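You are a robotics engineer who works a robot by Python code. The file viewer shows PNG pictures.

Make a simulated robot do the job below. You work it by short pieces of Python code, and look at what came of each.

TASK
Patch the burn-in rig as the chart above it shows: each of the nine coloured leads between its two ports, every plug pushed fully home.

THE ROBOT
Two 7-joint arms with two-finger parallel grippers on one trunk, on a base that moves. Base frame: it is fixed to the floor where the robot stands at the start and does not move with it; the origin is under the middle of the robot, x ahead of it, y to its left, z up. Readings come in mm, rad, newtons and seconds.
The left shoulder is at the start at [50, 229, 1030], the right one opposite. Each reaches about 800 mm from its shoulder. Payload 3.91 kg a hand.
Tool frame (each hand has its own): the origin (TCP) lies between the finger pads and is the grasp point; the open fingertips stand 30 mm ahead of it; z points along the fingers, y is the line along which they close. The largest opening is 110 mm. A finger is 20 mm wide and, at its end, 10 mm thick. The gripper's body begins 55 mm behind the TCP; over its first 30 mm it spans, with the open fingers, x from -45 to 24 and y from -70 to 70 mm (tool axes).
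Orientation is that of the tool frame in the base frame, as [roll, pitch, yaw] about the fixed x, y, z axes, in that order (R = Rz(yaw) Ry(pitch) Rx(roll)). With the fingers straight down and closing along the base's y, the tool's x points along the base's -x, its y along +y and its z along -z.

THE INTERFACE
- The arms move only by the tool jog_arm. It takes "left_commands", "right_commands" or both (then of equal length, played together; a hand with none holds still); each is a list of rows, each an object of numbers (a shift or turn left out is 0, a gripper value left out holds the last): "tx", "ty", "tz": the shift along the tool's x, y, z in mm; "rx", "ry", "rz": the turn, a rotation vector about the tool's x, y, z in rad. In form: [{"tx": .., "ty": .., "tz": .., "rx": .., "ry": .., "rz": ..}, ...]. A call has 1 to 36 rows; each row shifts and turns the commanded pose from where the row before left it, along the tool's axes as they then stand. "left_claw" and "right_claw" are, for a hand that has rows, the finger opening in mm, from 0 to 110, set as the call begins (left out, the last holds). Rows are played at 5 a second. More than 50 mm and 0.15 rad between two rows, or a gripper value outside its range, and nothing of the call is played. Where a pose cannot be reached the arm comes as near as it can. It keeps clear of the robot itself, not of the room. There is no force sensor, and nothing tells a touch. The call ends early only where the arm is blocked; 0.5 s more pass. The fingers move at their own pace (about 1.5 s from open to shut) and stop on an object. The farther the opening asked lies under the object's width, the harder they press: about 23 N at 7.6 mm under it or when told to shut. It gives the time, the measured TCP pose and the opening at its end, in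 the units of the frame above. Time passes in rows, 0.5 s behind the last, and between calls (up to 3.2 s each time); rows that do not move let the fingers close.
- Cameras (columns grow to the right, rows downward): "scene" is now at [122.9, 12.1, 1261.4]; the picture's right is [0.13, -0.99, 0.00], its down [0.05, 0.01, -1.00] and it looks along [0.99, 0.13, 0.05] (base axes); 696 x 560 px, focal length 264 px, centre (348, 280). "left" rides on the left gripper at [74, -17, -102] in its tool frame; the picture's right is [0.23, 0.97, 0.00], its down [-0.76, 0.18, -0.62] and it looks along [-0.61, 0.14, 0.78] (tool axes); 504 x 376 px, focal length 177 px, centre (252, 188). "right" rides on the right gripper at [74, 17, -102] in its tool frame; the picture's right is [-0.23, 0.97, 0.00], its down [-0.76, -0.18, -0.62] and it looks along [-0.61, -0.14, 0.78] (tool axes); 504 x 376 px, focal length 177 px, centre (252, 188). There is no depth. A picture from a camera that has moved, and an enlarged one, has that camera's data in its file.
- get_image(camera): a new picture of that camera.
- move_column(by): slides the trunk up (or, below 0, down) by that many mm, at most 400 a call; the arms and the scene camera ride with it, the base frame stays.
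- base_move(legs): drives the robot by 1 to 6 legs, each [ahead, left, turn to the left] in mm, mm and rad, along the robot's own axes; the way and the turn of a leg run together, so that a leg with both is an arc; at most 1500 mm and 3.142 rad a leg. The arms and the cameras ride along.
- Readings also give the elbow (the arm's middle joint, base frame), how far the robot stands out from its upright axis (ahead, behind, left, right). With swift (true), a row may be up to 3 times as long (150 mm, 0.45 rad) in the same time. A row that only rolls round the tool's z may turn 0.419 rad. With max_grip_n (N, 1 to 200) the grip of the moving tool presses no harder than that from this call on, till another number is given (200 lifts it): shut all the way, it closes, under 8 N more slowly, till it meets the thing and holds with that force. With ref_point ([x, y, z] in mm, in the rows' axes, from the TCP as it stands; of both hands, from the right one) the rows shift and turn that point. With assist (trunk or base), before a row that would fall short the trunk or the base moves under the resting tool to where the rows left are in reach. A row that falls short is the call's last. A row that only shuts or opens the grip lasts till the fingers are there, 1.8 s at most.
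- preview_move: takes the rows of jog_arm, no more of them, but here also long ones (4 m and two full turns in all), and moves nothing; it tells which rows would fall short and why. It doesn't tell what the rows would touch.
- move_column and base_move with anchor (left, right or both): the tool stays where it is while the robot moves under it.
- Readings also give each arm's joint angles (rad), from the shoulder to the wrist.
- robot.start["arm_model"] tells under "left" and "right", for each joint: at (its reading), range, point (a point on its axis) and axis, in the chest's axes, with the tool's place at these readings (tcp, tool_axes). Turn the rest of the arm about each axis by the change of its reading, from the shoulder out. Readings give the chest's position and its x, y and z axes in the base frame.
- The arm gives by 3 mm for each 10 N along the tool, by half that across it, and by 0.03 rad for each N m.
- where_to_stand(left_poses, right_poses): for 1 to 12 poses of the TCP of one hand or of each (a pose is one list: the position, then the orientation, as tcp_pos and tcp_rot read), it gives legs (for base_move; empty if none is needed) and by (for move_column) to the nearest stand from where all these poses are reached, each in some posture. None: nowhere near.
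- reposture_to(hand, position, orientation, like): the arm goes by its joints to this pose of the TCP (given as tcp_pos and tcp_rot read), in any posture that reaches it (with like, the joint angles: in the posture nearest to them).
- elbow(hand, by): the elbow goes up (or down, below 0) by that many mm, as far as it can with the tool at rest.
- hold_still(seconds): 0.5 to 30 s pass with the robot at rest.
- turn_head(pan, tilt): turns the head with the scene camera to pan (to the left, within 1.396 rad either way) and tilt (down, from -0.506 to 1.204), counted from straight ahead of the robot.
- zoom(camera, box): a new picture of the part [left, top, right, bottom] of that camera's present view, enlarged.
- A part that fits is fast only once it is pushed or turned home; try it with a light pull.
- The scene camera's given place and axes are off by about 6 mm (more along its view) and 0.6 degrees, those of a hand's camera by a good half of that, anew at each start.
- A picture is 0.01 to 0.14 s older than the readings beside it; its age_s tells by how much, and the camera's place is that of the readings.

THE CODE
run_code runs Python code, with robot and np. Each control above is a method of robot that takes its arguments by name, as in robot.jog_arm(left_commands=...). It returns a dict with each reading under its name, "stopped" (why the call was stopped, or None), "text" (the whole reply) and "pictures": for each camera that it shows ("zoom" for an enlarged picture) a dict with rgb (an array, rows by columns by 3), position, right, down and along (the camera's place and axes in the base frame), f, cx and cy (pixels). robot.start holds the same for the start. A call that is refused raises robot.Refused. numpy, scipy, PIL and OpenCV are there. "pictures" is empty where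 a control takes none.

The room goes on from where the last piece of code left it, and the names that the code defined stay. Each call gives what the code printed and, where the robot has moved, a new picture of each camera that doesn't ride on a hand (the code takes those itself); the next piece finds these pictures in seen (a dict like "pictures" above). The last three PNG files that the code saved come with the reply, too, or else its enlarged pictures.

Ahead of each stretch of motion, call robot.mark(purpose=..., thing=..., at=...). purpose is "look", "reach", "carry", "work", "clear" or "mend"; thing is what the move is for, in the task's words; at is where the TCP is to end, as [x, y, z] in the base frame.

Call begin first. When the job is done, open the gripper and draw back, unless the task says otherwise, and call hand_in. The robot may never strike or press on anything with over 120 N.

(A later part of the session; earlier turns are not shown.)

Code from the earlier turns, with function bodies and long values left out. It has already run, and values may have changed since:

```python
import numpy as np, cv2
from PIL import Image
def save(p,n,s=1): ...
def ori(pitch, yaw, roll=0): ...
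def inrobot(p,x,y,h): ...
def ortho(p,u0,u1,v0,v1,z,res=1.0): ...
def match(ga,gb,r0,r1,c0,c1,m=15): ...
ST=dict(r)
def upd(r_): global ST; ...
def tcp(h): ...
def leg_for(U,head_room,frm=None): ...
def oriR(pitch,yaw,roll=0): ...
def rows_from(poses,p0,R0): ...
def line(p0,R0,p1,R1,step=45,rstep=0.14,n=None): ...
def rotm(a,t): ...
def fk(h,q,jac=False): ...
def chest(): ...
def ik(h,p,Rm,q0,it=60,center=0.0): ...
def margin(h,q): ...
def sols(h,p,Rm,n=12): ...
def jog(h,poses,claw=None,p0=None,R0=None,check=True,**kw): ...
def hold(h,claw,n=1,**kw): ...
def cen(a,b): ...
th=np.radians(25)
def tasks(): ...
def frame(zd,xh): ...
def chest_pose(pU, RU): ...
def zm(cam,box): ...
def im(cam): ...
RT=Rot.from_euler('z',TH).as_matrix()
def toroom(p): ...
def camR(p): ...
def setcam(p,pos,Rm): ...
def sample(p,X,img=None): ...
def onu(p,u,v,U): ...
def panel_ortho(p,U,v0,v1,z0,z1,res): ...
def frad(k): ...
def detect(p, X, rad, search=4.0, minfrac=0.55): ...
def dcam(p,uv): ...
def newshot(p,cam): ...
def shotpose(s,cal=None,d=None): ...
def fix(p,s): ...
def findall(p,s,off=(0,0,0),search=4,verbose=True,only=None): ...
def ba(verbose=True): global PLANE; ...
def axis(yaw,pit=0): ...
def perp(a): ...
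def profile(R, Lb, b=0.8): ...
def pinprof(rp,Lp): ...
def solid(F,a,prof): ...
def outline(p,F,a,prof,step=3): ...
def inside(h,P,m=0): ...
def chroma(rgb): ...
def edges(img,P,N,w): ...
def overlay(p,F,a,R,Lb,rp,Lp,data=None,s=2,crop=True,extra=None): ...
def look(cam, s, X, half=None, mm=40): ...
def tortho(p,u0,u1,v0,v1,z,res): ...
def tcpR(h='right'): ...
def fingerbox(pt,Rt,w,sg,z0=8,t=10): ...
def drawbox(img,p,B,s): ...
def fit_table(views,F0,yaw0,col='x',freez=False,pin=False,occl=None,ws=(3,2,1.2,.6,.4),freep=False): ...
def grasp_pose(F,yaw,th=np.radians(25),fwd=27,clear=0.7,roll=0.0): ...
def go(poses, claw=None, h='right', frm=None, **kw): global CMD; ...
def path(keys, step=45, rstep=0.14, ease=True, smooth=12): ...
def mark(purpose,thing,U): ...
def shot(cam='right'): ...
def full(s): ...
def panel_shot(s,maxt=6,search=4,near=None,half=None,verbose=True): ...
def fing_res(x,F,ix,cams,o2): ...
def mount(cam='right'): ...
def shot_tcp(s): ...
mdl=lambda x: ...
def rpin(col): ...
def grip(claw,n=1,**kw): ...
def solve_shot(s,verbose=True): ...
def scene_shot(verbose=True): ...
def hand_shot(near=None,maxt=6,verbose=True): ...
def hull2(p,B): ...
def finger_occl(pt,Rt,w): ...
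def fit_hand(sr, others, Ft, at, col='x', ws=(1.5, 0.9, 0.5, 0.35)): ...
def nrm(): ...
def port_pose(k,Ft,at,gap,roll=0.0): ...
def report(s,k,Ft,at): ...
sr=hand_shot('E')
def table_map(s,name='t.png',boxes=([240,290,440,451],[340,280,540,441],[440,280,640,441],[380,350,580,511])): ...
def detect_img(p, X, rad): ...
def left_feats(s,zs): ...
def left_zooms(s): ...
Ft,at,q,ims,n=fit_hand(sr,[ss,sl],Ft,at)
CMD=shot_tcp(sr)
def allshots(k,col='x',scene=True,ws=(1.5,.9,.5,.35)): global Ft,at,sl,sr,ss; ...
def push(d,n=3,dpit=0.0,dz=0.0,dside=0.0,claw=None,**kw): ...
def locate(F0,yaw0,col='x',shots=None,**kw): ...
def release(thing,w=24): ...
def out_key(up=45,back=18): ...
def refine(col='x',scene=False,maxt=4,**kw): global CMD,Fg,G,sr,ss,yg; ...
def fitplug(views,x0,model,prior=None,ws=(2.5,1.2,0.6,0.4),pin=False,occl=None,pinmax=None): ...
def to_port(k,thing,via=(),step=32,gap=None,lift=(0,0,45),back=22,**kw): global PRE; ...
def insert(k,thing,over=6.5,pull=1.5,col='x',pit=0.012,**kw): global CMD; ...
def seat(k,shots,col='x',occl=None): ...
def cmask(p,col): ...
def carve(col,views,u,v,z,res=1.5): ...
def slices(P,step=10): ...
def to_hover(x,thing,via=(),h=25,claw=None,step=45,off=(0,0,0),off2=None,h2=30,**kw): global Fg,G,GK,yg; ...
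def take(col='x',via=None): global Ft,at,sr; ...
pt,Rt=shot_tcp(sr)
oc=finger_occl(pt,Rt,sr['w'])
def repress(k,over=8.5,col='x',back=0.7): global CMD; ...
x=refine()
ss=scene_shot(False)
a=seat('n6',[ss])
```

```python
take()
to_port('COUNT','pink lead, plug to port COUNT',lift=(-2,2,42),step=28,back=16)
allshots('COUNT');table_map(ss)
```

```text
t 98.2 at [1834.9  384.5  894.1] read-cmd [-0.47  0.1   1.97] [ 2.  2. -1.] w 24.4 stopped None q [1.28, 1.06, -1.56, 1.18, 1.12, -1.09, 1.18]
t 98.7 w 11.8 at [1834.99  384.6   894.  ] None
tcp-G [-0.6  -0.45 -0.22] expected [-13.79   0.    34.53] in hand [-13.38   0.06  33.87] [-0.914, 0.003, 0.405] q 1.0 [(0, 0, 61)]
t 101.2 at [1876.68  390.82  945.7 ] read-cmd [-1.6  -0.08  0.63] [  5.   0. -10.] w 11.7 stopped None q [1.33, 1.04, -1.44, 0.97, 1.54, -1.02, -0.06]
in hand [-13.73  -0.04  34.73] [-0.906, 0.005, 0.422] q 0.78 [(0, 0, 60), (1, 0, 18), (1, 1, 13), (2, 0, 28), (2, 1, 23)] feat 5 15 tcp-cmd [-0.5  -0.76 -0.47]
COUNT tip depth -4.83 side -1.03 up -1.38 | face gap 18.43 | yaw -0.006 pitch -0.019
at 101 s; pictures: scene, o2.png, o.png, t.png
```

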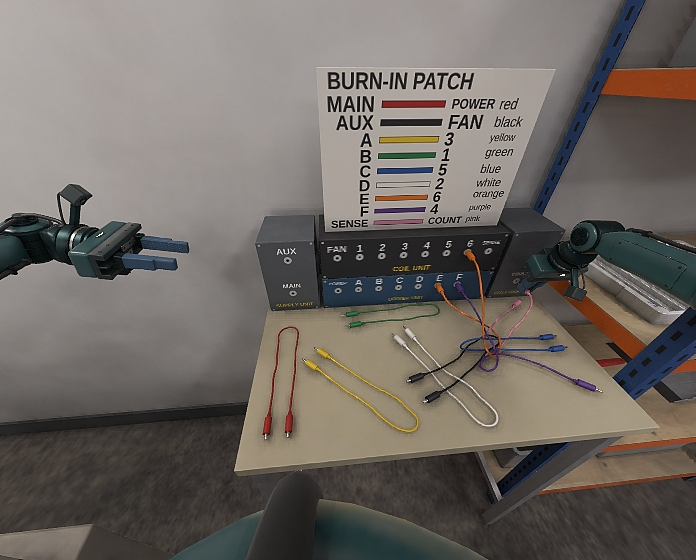

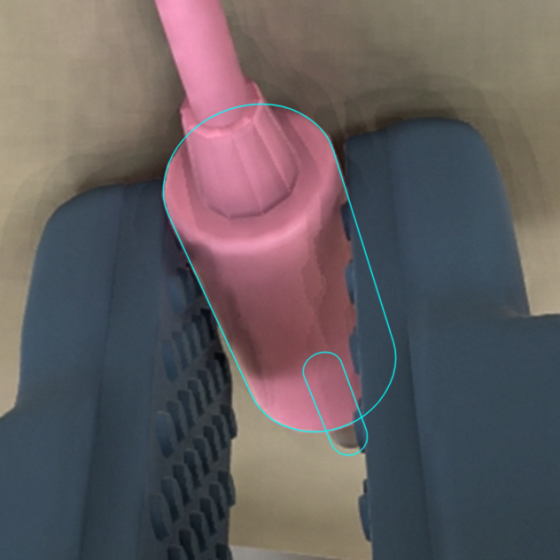

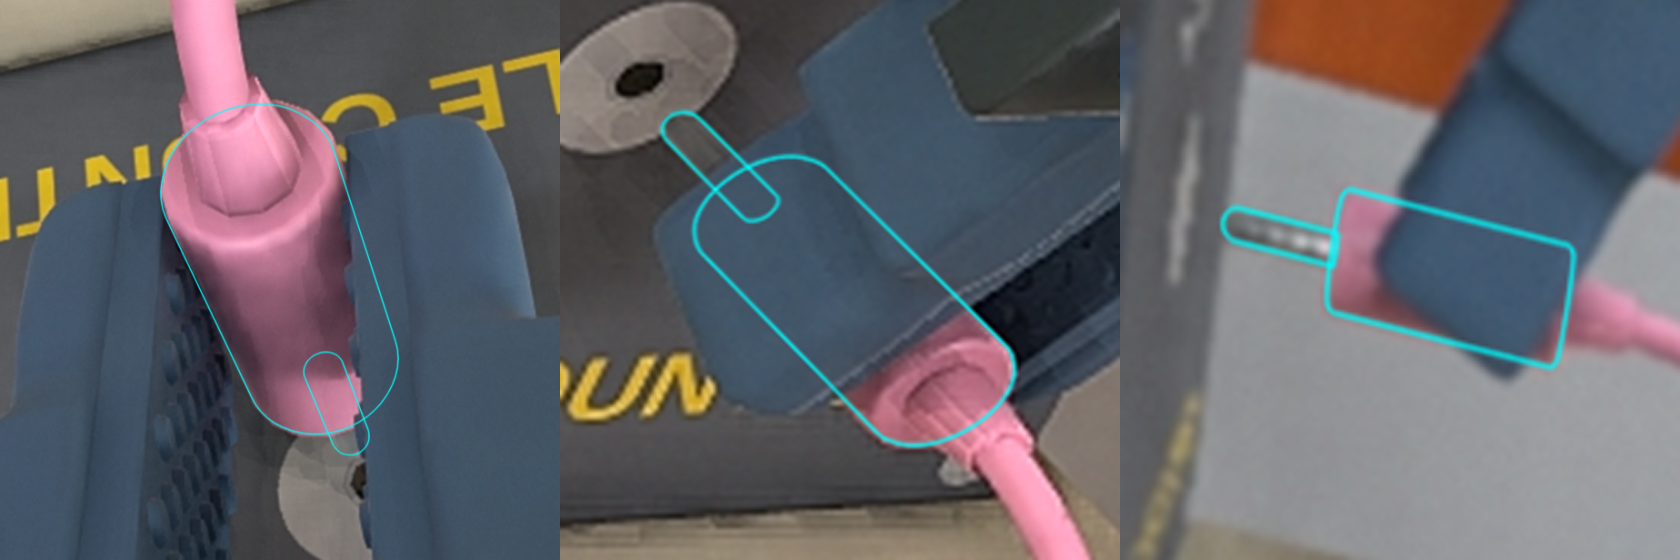

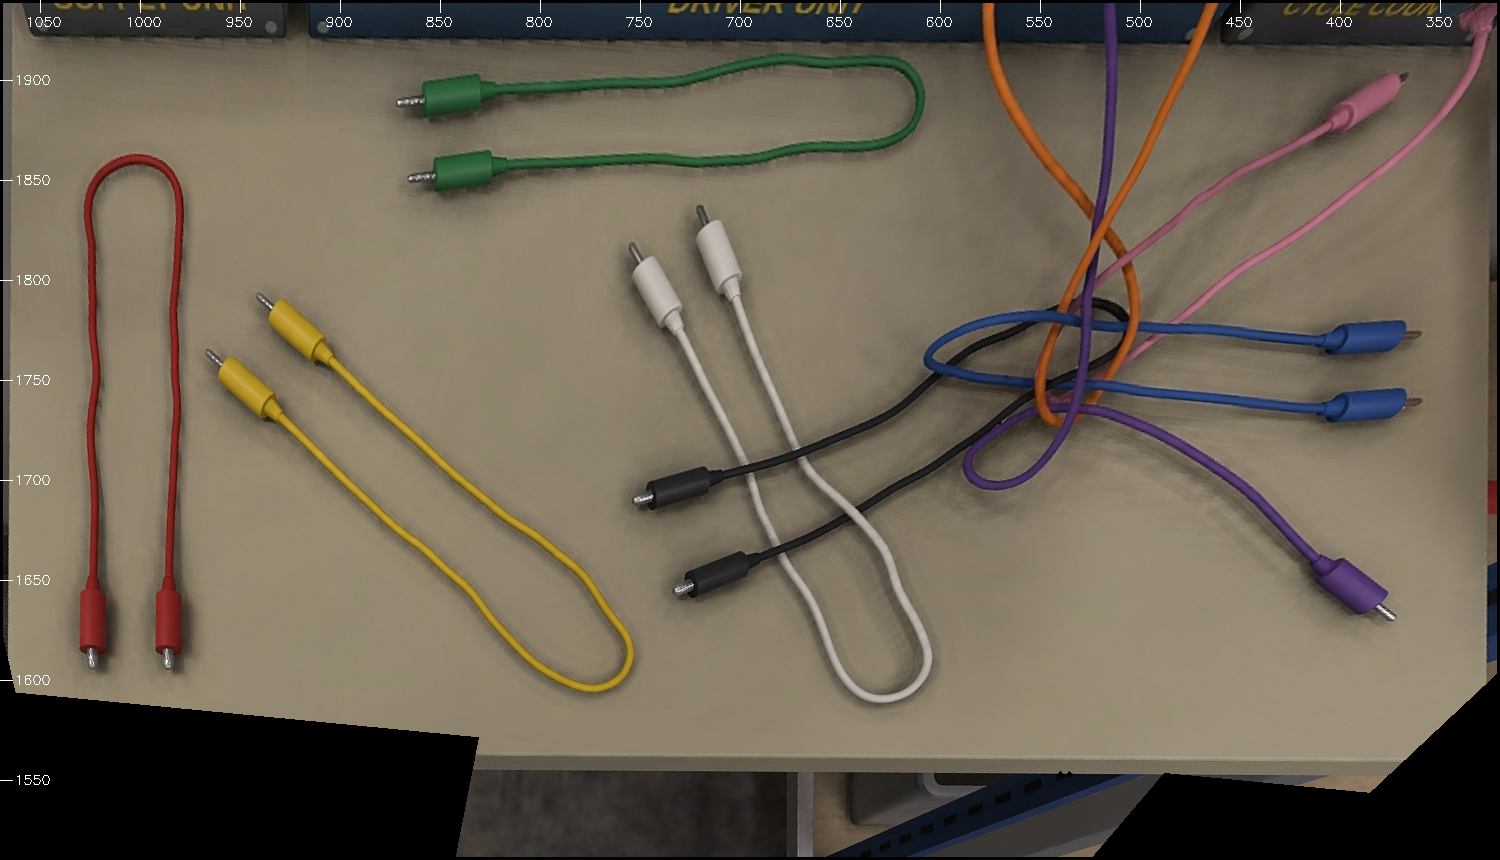

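```python
insert('COUNT','pink lead, push plug home in COUNT',over=7)
pt,Rt=shot_tcp(sr);oc=finger_occl(pt,Rt,sr['w'])
a=seat('COUNT',[sr],occl=oc);table_map(ss)
```

```text
t 103.2 at [1894.73  390.6   946.5 ] read-cmd [ 0.53 -0.35  1.31] [-3. -4.  6.] w 11.7 stopped None q [1.33, 0.98, -1.42, 0.88, 1.55, -1.01, -0.12]
in hand [-13.66   0.01  34.08] [-0.918, 0.004, 0.396] q 0.8 [(0, 0, 60), (1, 0, 17), (2, 0, 28)] feat 6 15 tcp-cmd [ 1.44 -0.13  0.01]
COUNT tip depth 13.32 side 0.13 up 1.17 | face gap 0.27 | yaw 0.006 pitch 0.034
COUNT [('right', -0.28, 0.01, 1.0, 61)]
at 103 s; pictures: scene, o.png, t.png
```

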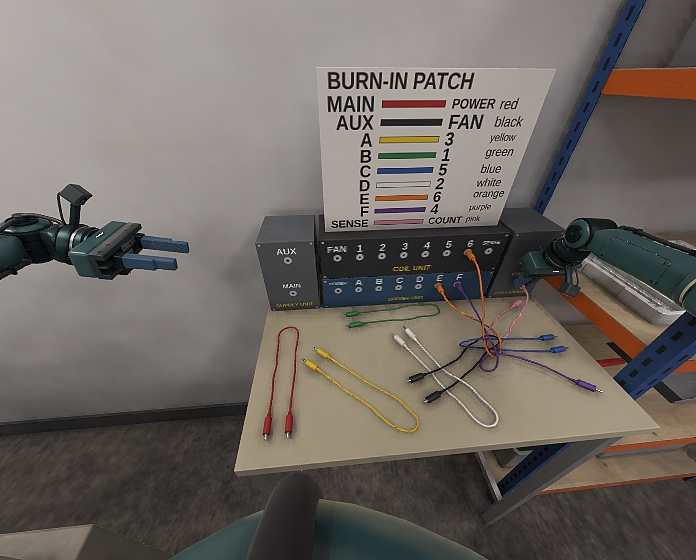

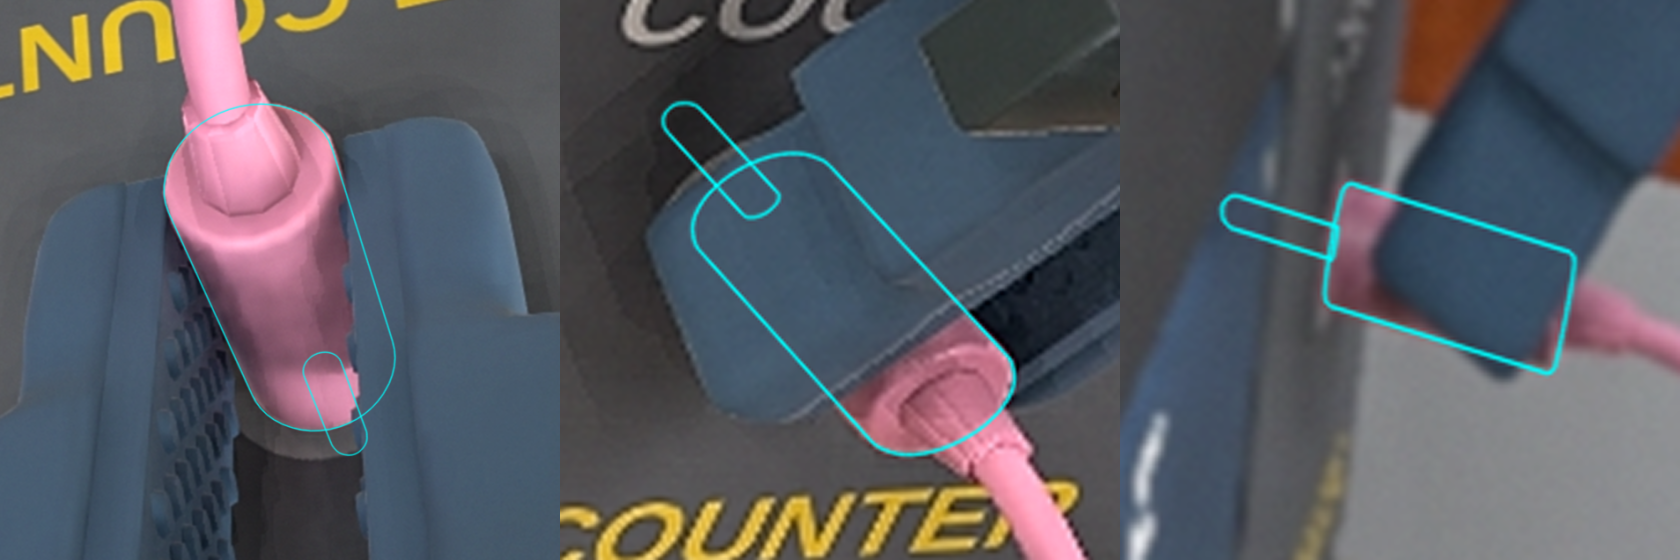

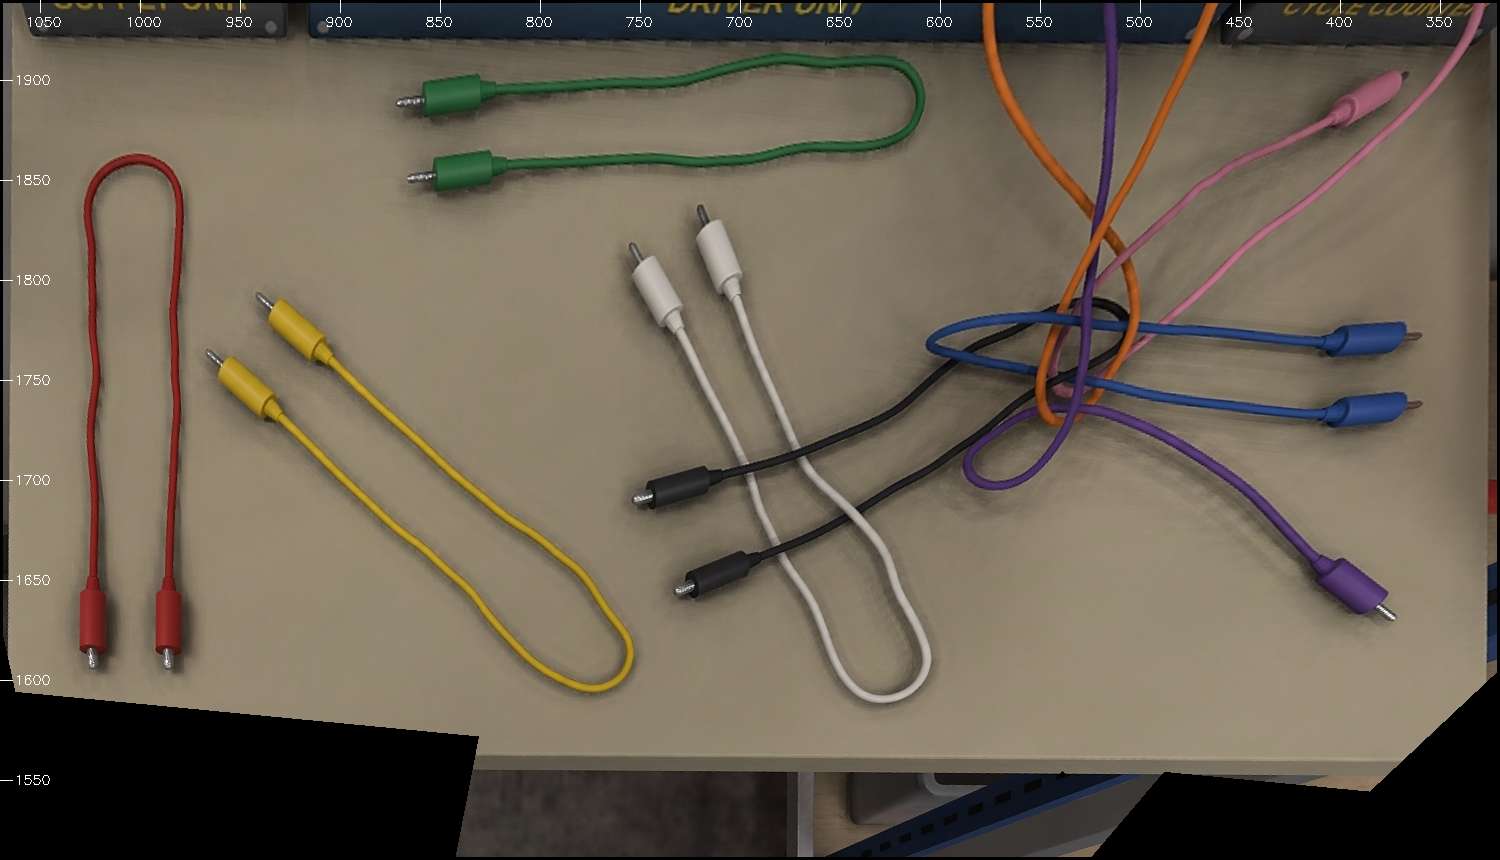

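```python
x=locate([1853,852],1.66,shots=[ss],pin=True)
release('pink lead, plug in COUNT',24)
to_hover(x,'green lead, first plug',via=[out_key(45,20),(np.array([1800,540,1060.]),ori(th,0.5)),(np.array([1815,760,1030.]),ori(th,1.4))],h=18,h2=40)
x=refine();save(sr['img'],'r.png',2)
ss=scene_shot(False);a=seat('COUNT',[ss])
```

```text
plug [1853.455, 852.989, 866.356, 1.661, -0.0] q 0.54
t 103.8 w 24.1 at [1893.72  392.23  945.9 ] None
t 107.5 at [1854.11  826.78  910.5 ] read-cmd [-1.77  0.68  0.38] [-2.  0.  4.] w 24.1 stopped None q [1.3, 0.43, -1.45, 1.09, 1.74, -1.24, -1.09]
tcp-cmd [-1.46  0.7  -0.32] feat 5
plug [1852.992, 852.436, 866.347, 1.711, -0.0] q 1.0
COUNT [('scene', 0.0, 0.0, 1.0, 0)]
at 107 s; pictures: scene, o.png, r.png
```

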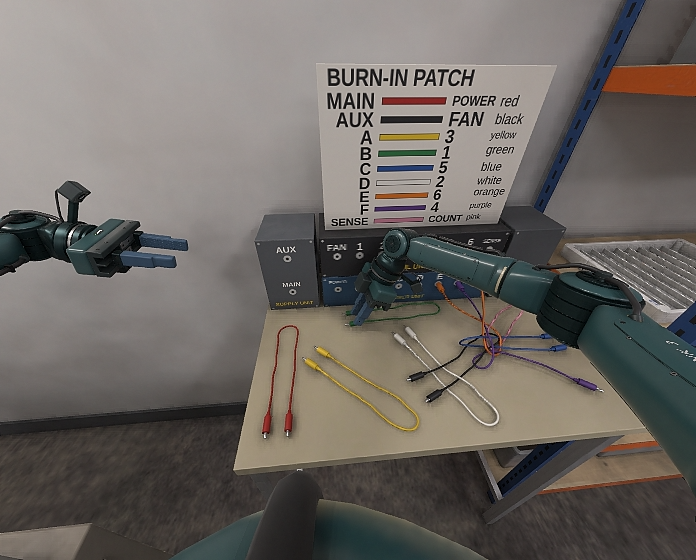

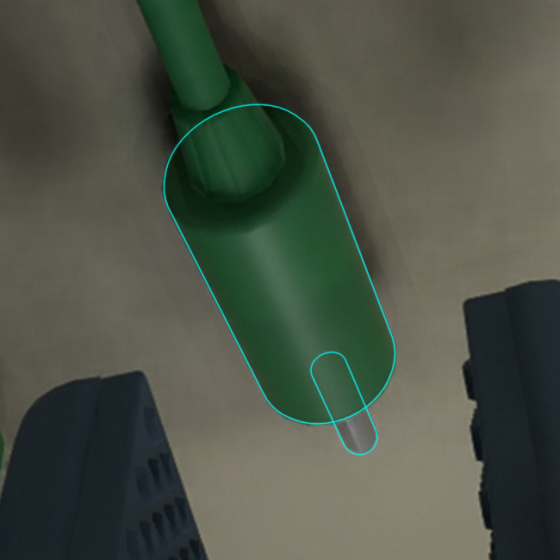

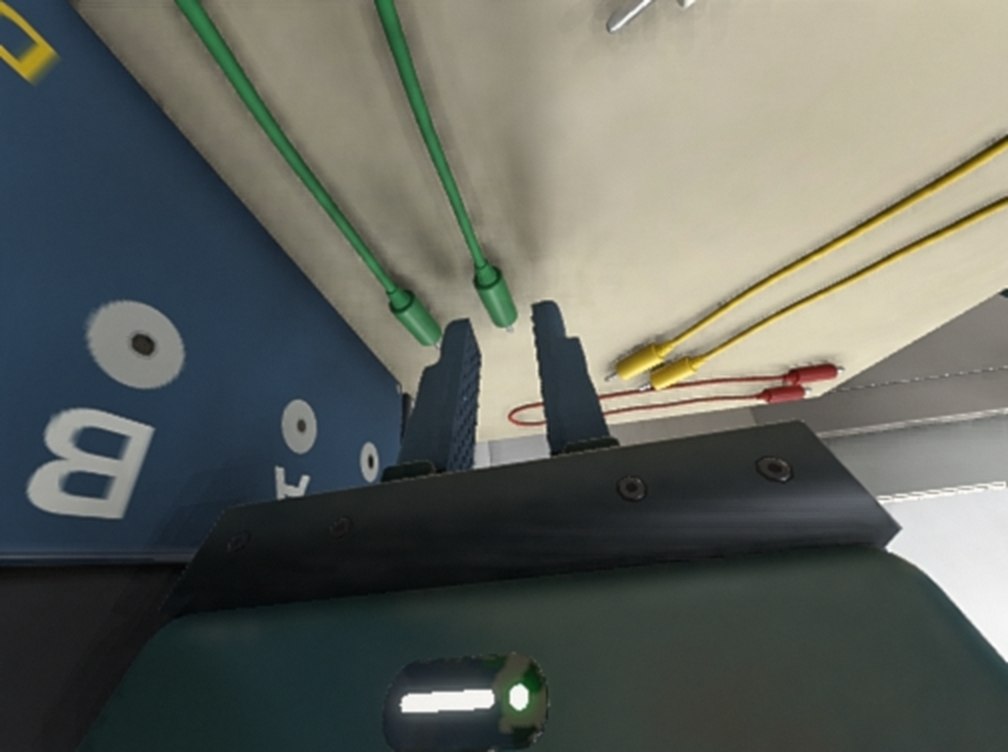

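```python
yg=1.69;G=grasp_pose(Fg,yg);take()
mark('carry','green lead, plug to port B',port_pose('B',Ft,at,0)[0])
go(path([CMD,(np.array([1835,840,980.]),ori(th,1.5)),(np.array([1770,860,1080.]),ori(th,0.8)),(np.array([1730,835,1060.]),ori(th,0.2))],step=40,smooth=20))
ss=scene_shot(False);sl=shot('left');sr=shot('right')
table_map(ss);save(look('left',sl,np.array([1830,800,920]),half=84),'l.png',2);save(sr['img'],'r.png',2)
```

```text
t 109.0 at [1857.06  824.57  892.7 ] read-cmd [ 0.86 -1.06  0.59] [-6. -7. -3.] w 24.1 stopped None q [1.28, 0.41, -1.47, 1.04, 1.74, -1.22, -1.15]
t 110.4 w 11.4 at [1856.58  825.84  893.4 ] None
tcp-G [ 0.83 -0.03  0.71] expected [-13.49   0.    35.42] in hand [-13.66  -0.03  35.48] [-0.918, 0.003, 0.396] q 1.0 [(0, 0, 64)]
t 113.4 at [1731.   833.7 1059.4] read-cmd [ 1.  -1.3 -0.6] [ 2. -7.  1.] w 11.4 stopped None q [1.67, 0.63, -1.55, 2.08, 1.26, -1.47, 1.27]
at 113 s; pictures: scene, t.png, l.png, r.png
```

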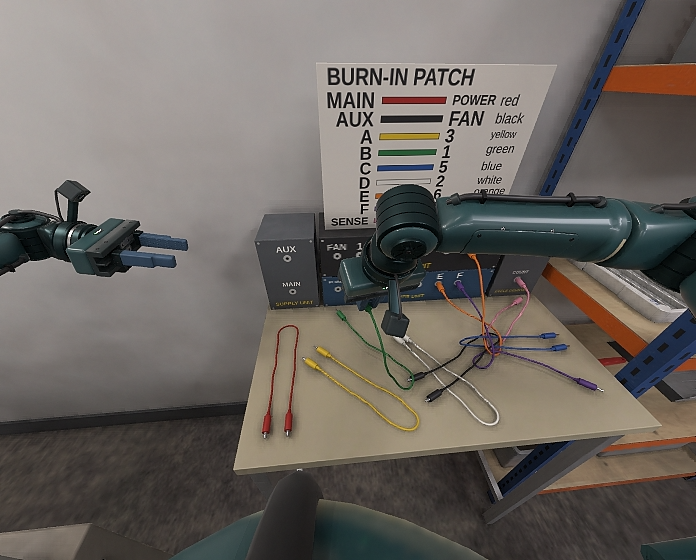

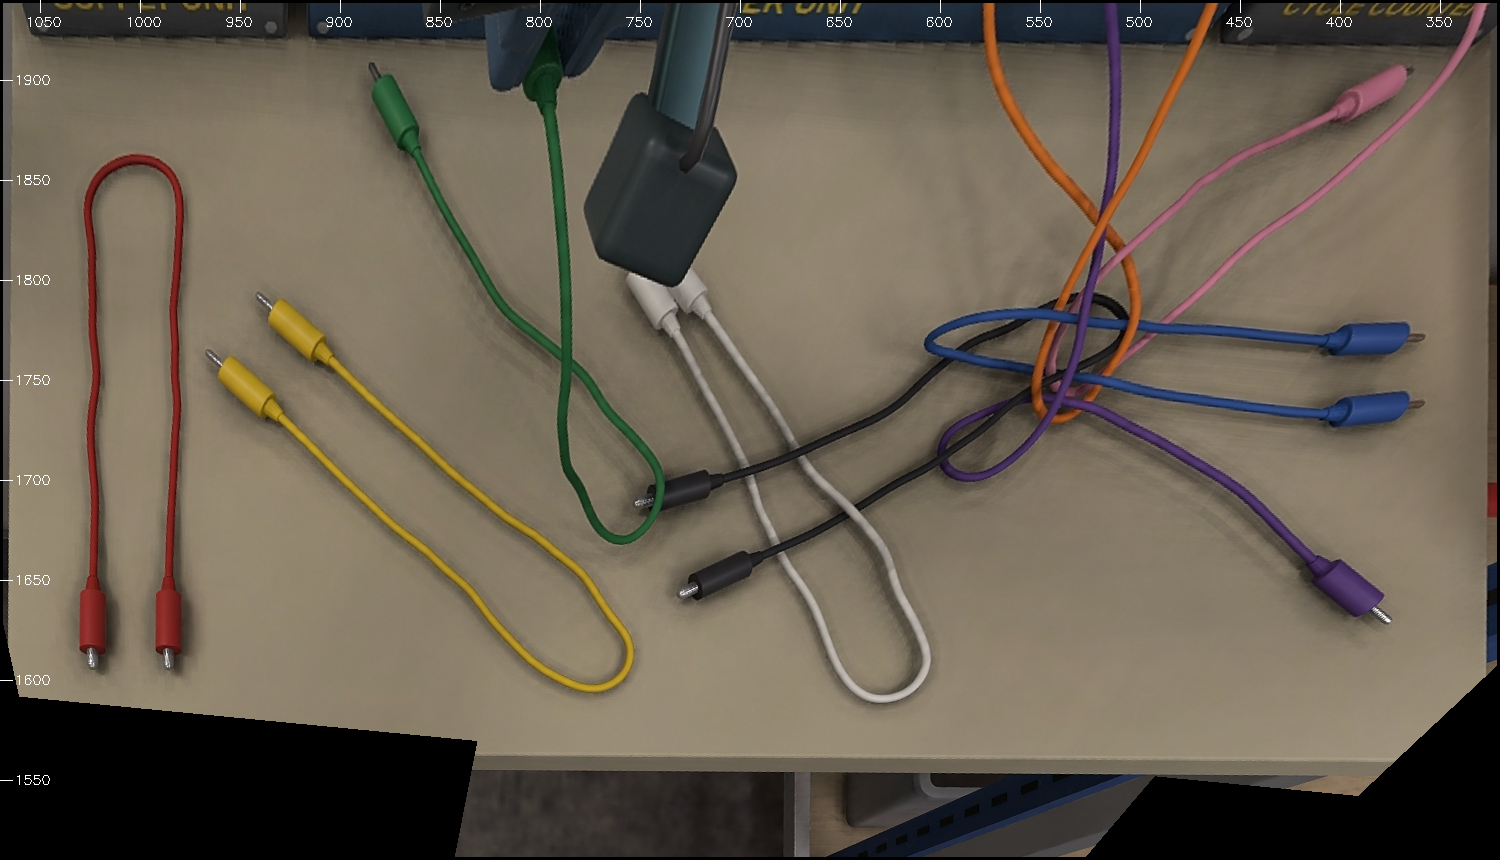

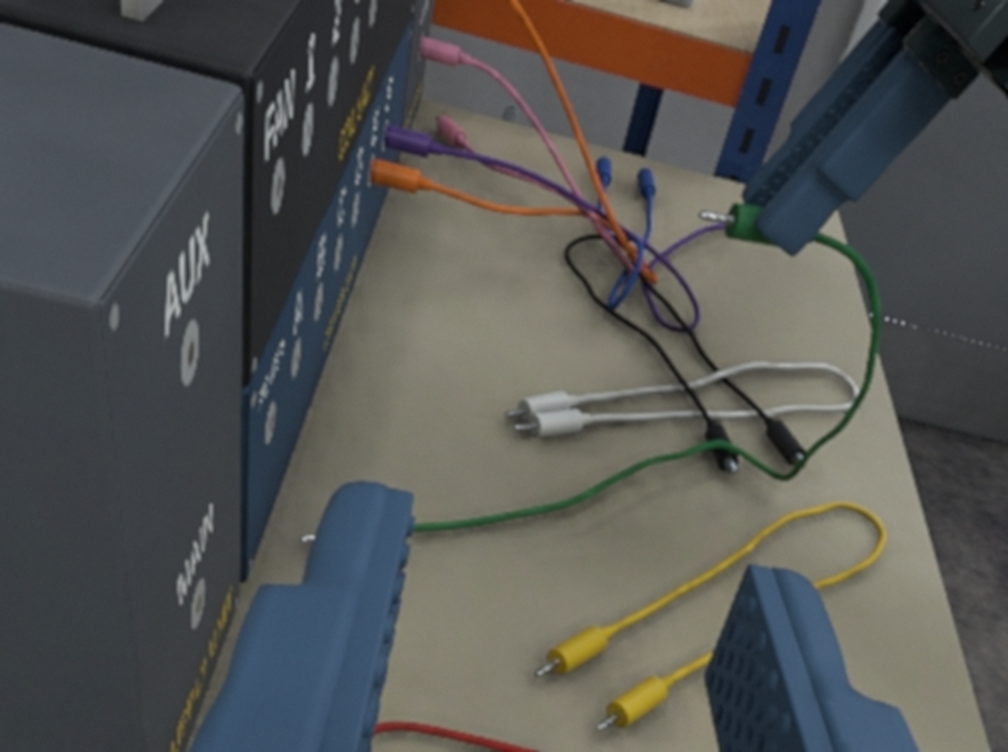

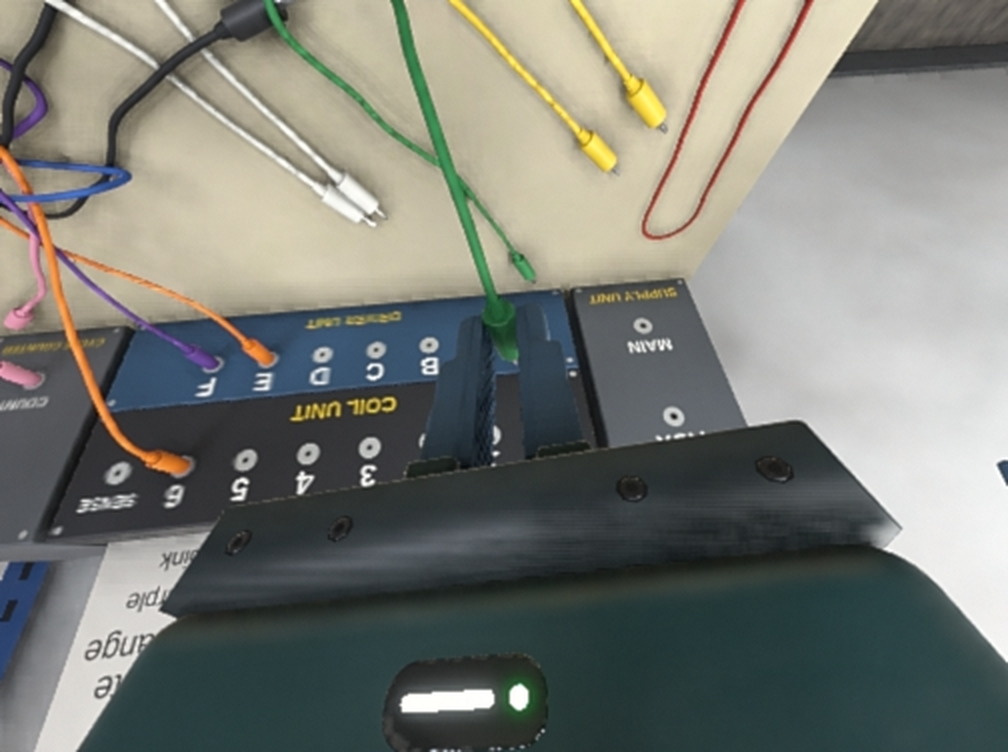

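```python
to_port('B','green lead, plug to port B',lift=None,via=[(np.array([1810,795,985.]),ori(th,0.05))],step=32,back=18)
allshots('B');table_map(ss)
```

```text
t 115.5 at [1880.71  770.69  948.6 ] read-cmd [ 0.47 -0.14  1.91] [ 1. -4.  2.] w 11.4 stopped None q [1.48, 0.55, -1.66, 1.46, 1.15, -1.19, 1.02]
in hand [-13.63  -0.01  35.53] [-0.918, 0.0, 0.396] q 0.77 [(0, 0, 62), (1, 0, 32), (2, 0, 30), (2, 1, 37)] feat 13 15 tcp-cmd [ 0.2  -0.81  0.65]
B tip depth -4.65 side -0.76 up 0.83 | face gap 18.24 | yaw -0.000 pitch 0.006
at 115 s; pictures: scene, o.png, t.png
```

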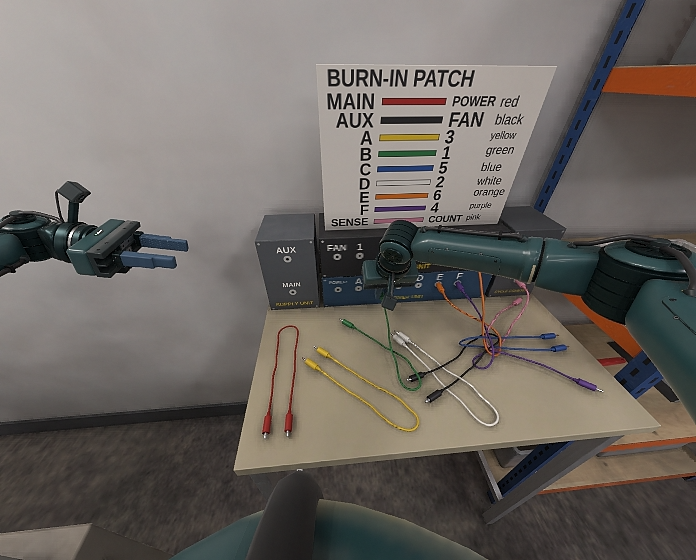

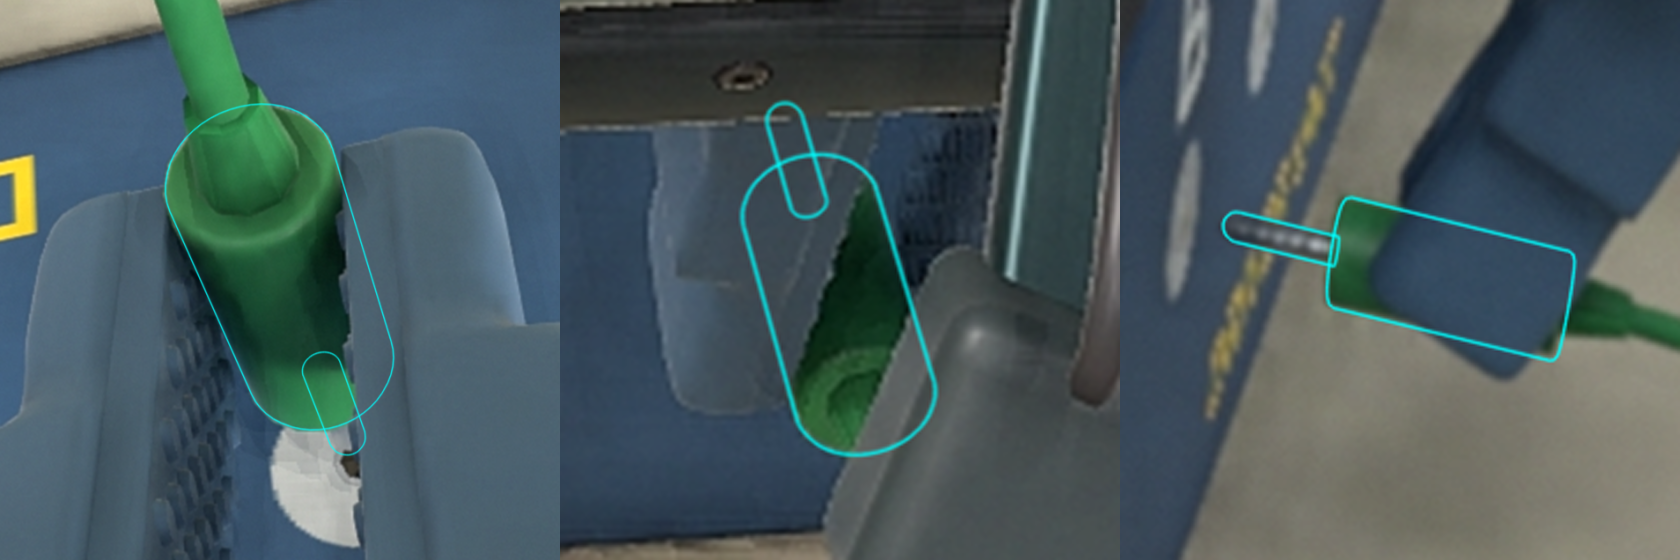

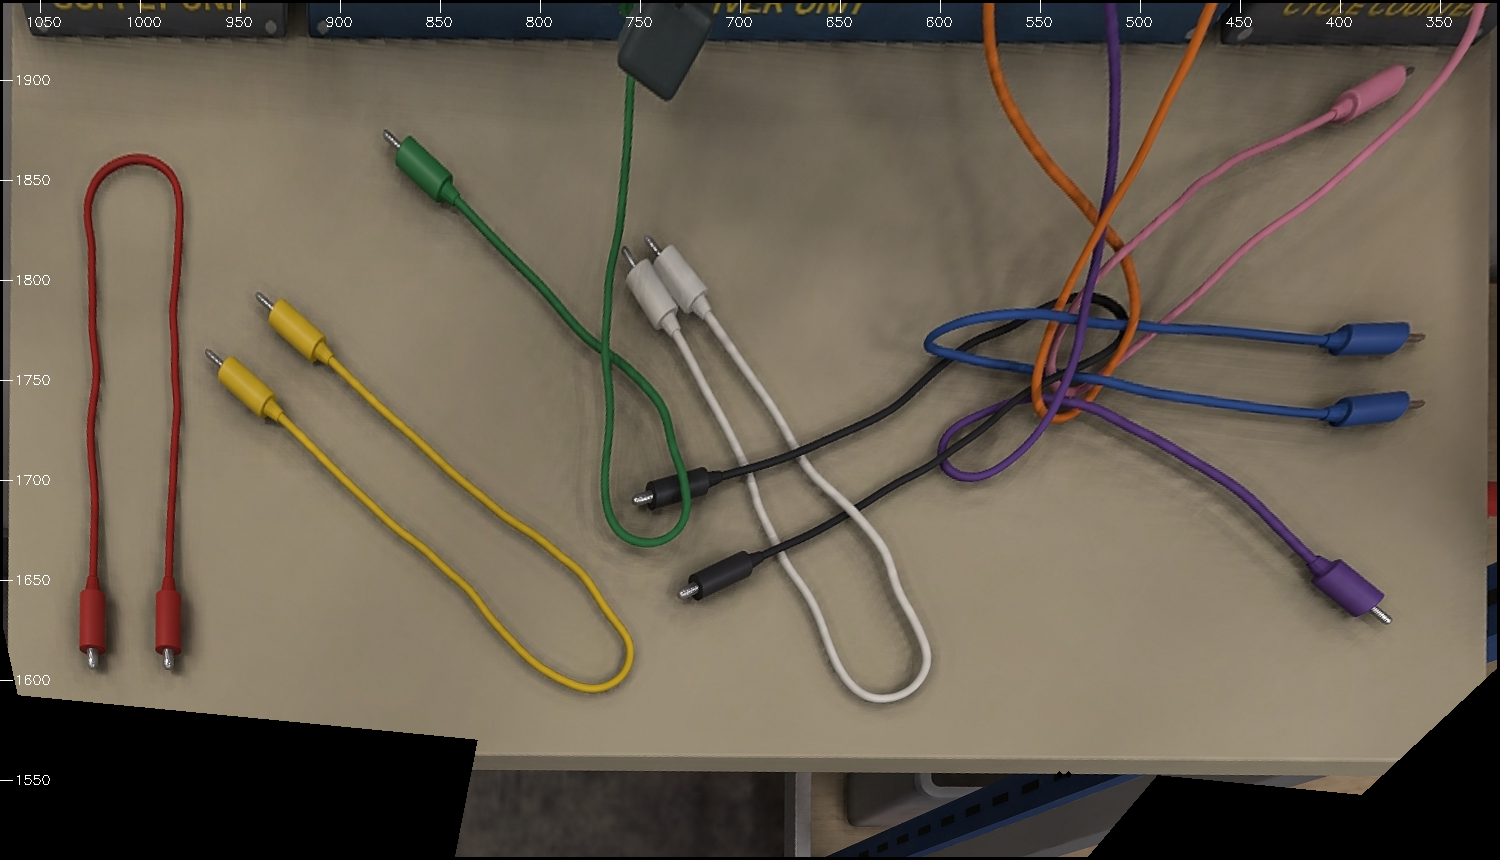

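```python
def seated(k,col='x'):
    pt,Rt=shot_tcp(sr);return seat(k,[sr],col,occl=finger_occl(pt,Rt,sr['w']))
insert('B','green lead, push plug home in B',over=7);seated('B');table_map(ss)
```

```text
t 117.6 at [1899.39  771.7   946.2 ] read-cmd [ 2.03  1.08 -0.54] [-1. -3.  0.] w 11.4 stopped None q [1.47, 0.5, -1.65, 1.36, 1.17, -1.18, 0.96]
in hand [-13.6    0.22  34.79] [-0.926, 0.007, 0.376] q 0.82 [(0, 0, 63), (1, 0, 24), (2, 0, 29)] feat 12 14 tcp-cmd [ 1.32  0.11 -0.42]
B tip depth 13.19 side 0.42 up 0.67 | face gap 0.41 | yaw 0.008 pitch 0.025
B [('right', 0.68, 0.008, 1.0, 62)]
at 118 s; pictures: scene, o.png, t.png
```

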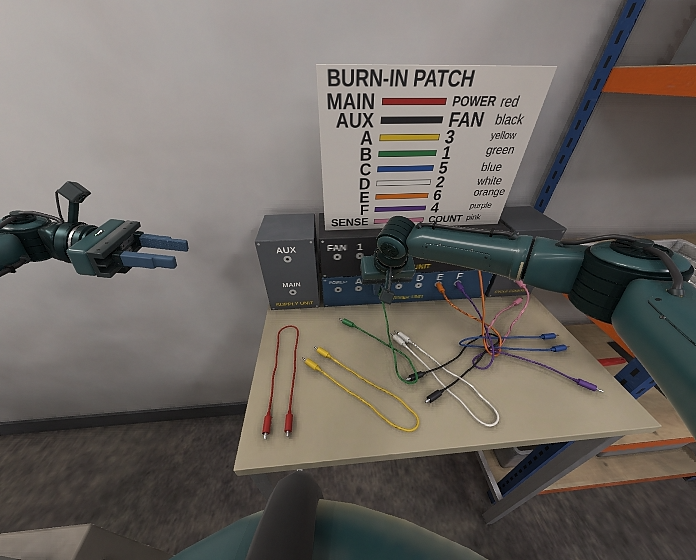

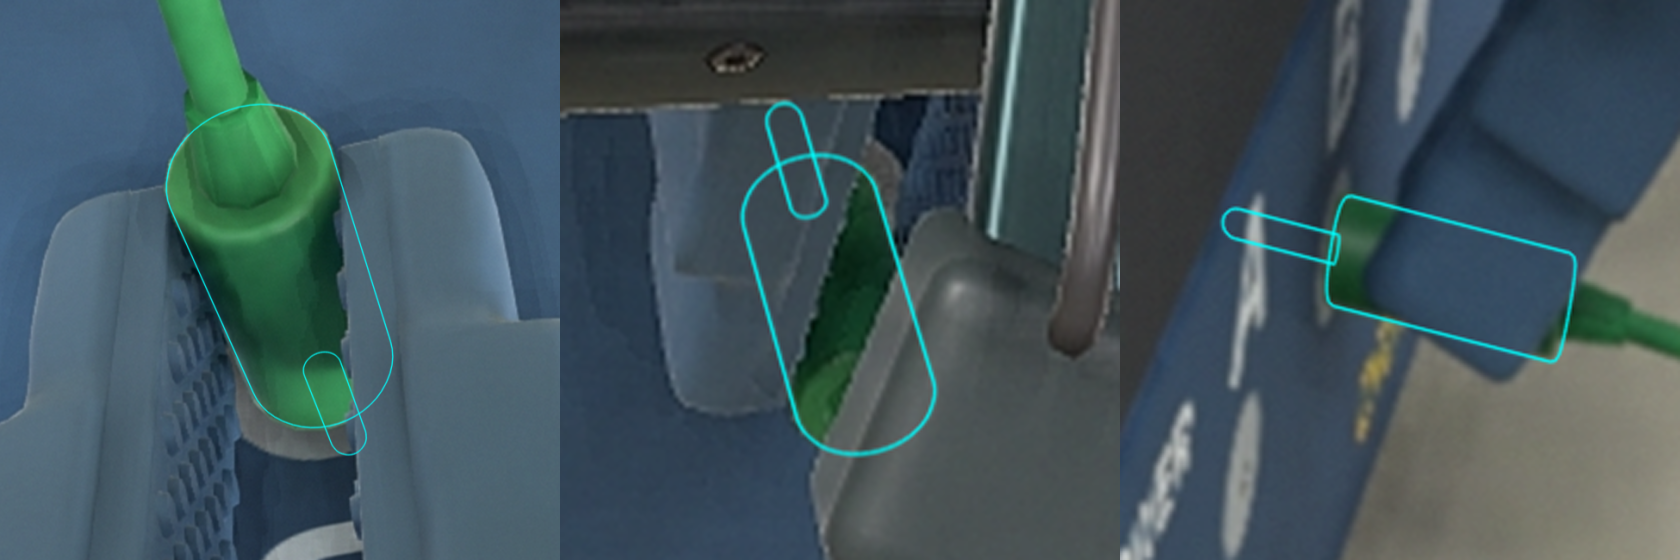

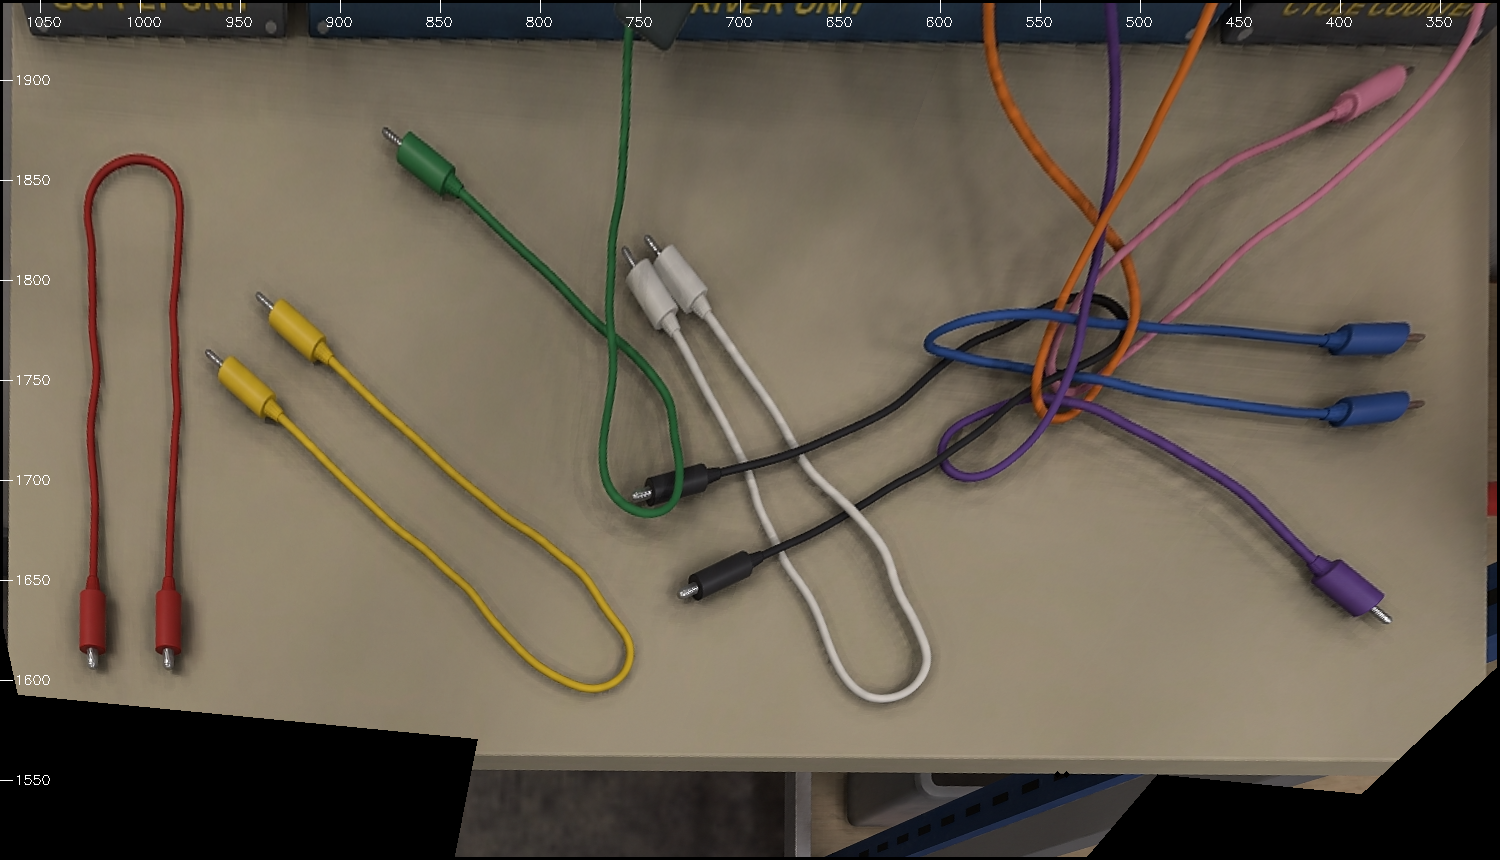

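```python
def ikroom(P,q0=None,center=0.1):
    c,C=chest();q0=np.array(ST['right_joint angles']) if q0 is None else q0
    q,e,pts=ik('right',C.T@(RT@P[0]-c),C.T@RT@P[1],q0,60,center);return q,round(float(e),1),round(float(margin('right',q)),2),(RT.T@(c+C@pts[3])).round(),(RT.T@(c+C@pts[5])).round()
for k,ro in (('A',-0.85),('POWER',-0.3),('MAIN',0),('AUX',0),('FAN',0)):
    P=port_pose(k,Ft,at,-7,roll=ro);print(k,P[0],ikroom(P))
x=locate([1868,868],0.78,shots=[ss,sr],pin=True)
```

```text
A [1907.26  843.97  937.44] (array([ 1.38, -0.22, -1.82,  0.59,  0.79, -1.66,  0.75]), 0.0, 0.18, array([1627.,  777., 1133.]), array([1837.,  977., 1053.]))
POWER [1907.54  884.69  945.43] (array([ 1.47, -0.  , -1.69,  0.91,  1.07, -1.43,  0.96]), 0.0, 0.4, array([1643.,  712., 1160.]), array([1836.,  938., 1113.]))
MAIN [1908.23  991.92  946.63] (array([ 1.42, -0.21, -1.56,  0.65,  1.14, -1.25,  0.95]), 0.0, 0.19, array([1630.,  776., 1151.]), array([1837.,  993., 1123.]))
AUX [1908.26  991.93 1046.86] (array([ 1.61, -0.2 , -1.54,  0.7 ,  1.27, -1.38,  0.94]), 0.0, 0.21, array([1635.,  771., 1208.]), array([1837.,  993., 1223.]))
FAN [1907.46  876.67 1046.84] (array([ 1.63,  0.2 , -1.57,  1.14,  1.3 , -1.38,  0.98]), 0.0, 0.6, array([1642.,  648., 1212.]), array([1836.,  878., 1223.]))
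plug [1867.614, 867.644, 866.327, 0.849, 0.003] q 0.65
at 118 s; pictures: o.png
```

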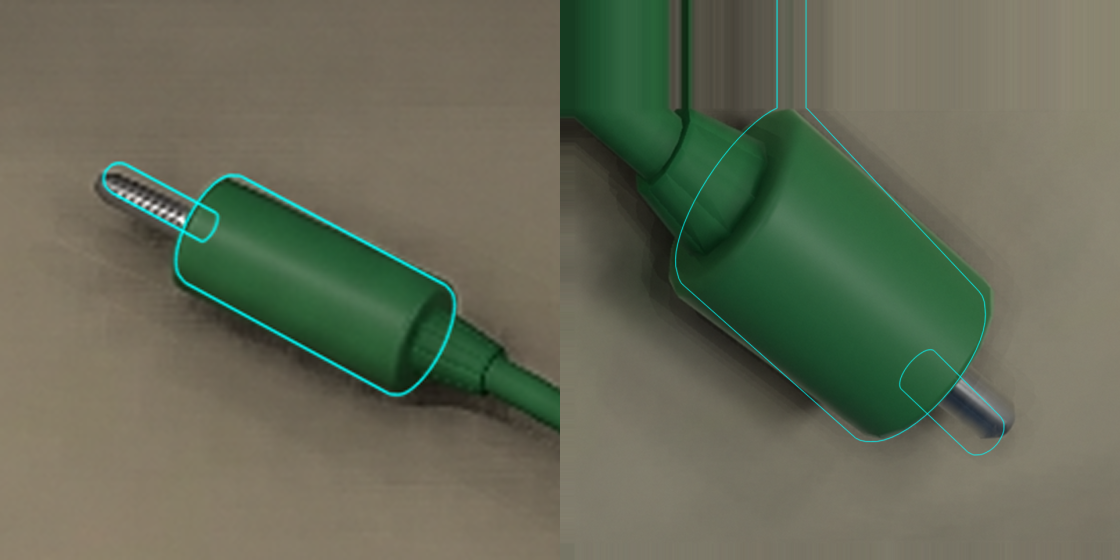

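```python
x[3]=0.89
release('green lead, plug in B',24)
to_hover(x,'green lead, second plug',via=[out_key(42,18)],h=18,h2=45,step=40)
x=refine()
ss=scene_shot(False);sl=shot('left');left_feats(sl,left_zooms(sl));solve_shot(sl,False);pt,Rt=shot_tcp(sr)
a=seat('B',[sr,ss,sl],occl=finger_occl(pt,Rt,24))+seat('COUNT',[ss]);Image.fromarray(np.hstack(a)).resize((1600,400)).save('s.png')
```

```text
t 118.2 w 24.4 at [1897.12  771.15  947.1 ] None
t 120.8 at [1850.16  845.96  911.7 ] read-cmd [-0.46 -0.7   1.61] [-2.  5. -5.] w 24.4 stopped None q [1.35, 0.5, -1.61, 1.42, 1.38, -0.97, 0.06]
tcp-cmd [-0.06 -0.57 -0.47] feat 5
plug [1866.721, 867.814, 866.34, 0.894, -0.003] q 1.0
B [('right', 0.15, 0.019, 0.95, 109), ('scene', 3.03, 0.0, 0.25, 7), ('left', 0.38, 0.0, 0.66, 92)]
COUNT [('scene', 3.21, 0.003, 0.34, 43)]
at 121 s; pictures: scene, o.png, s.png
```

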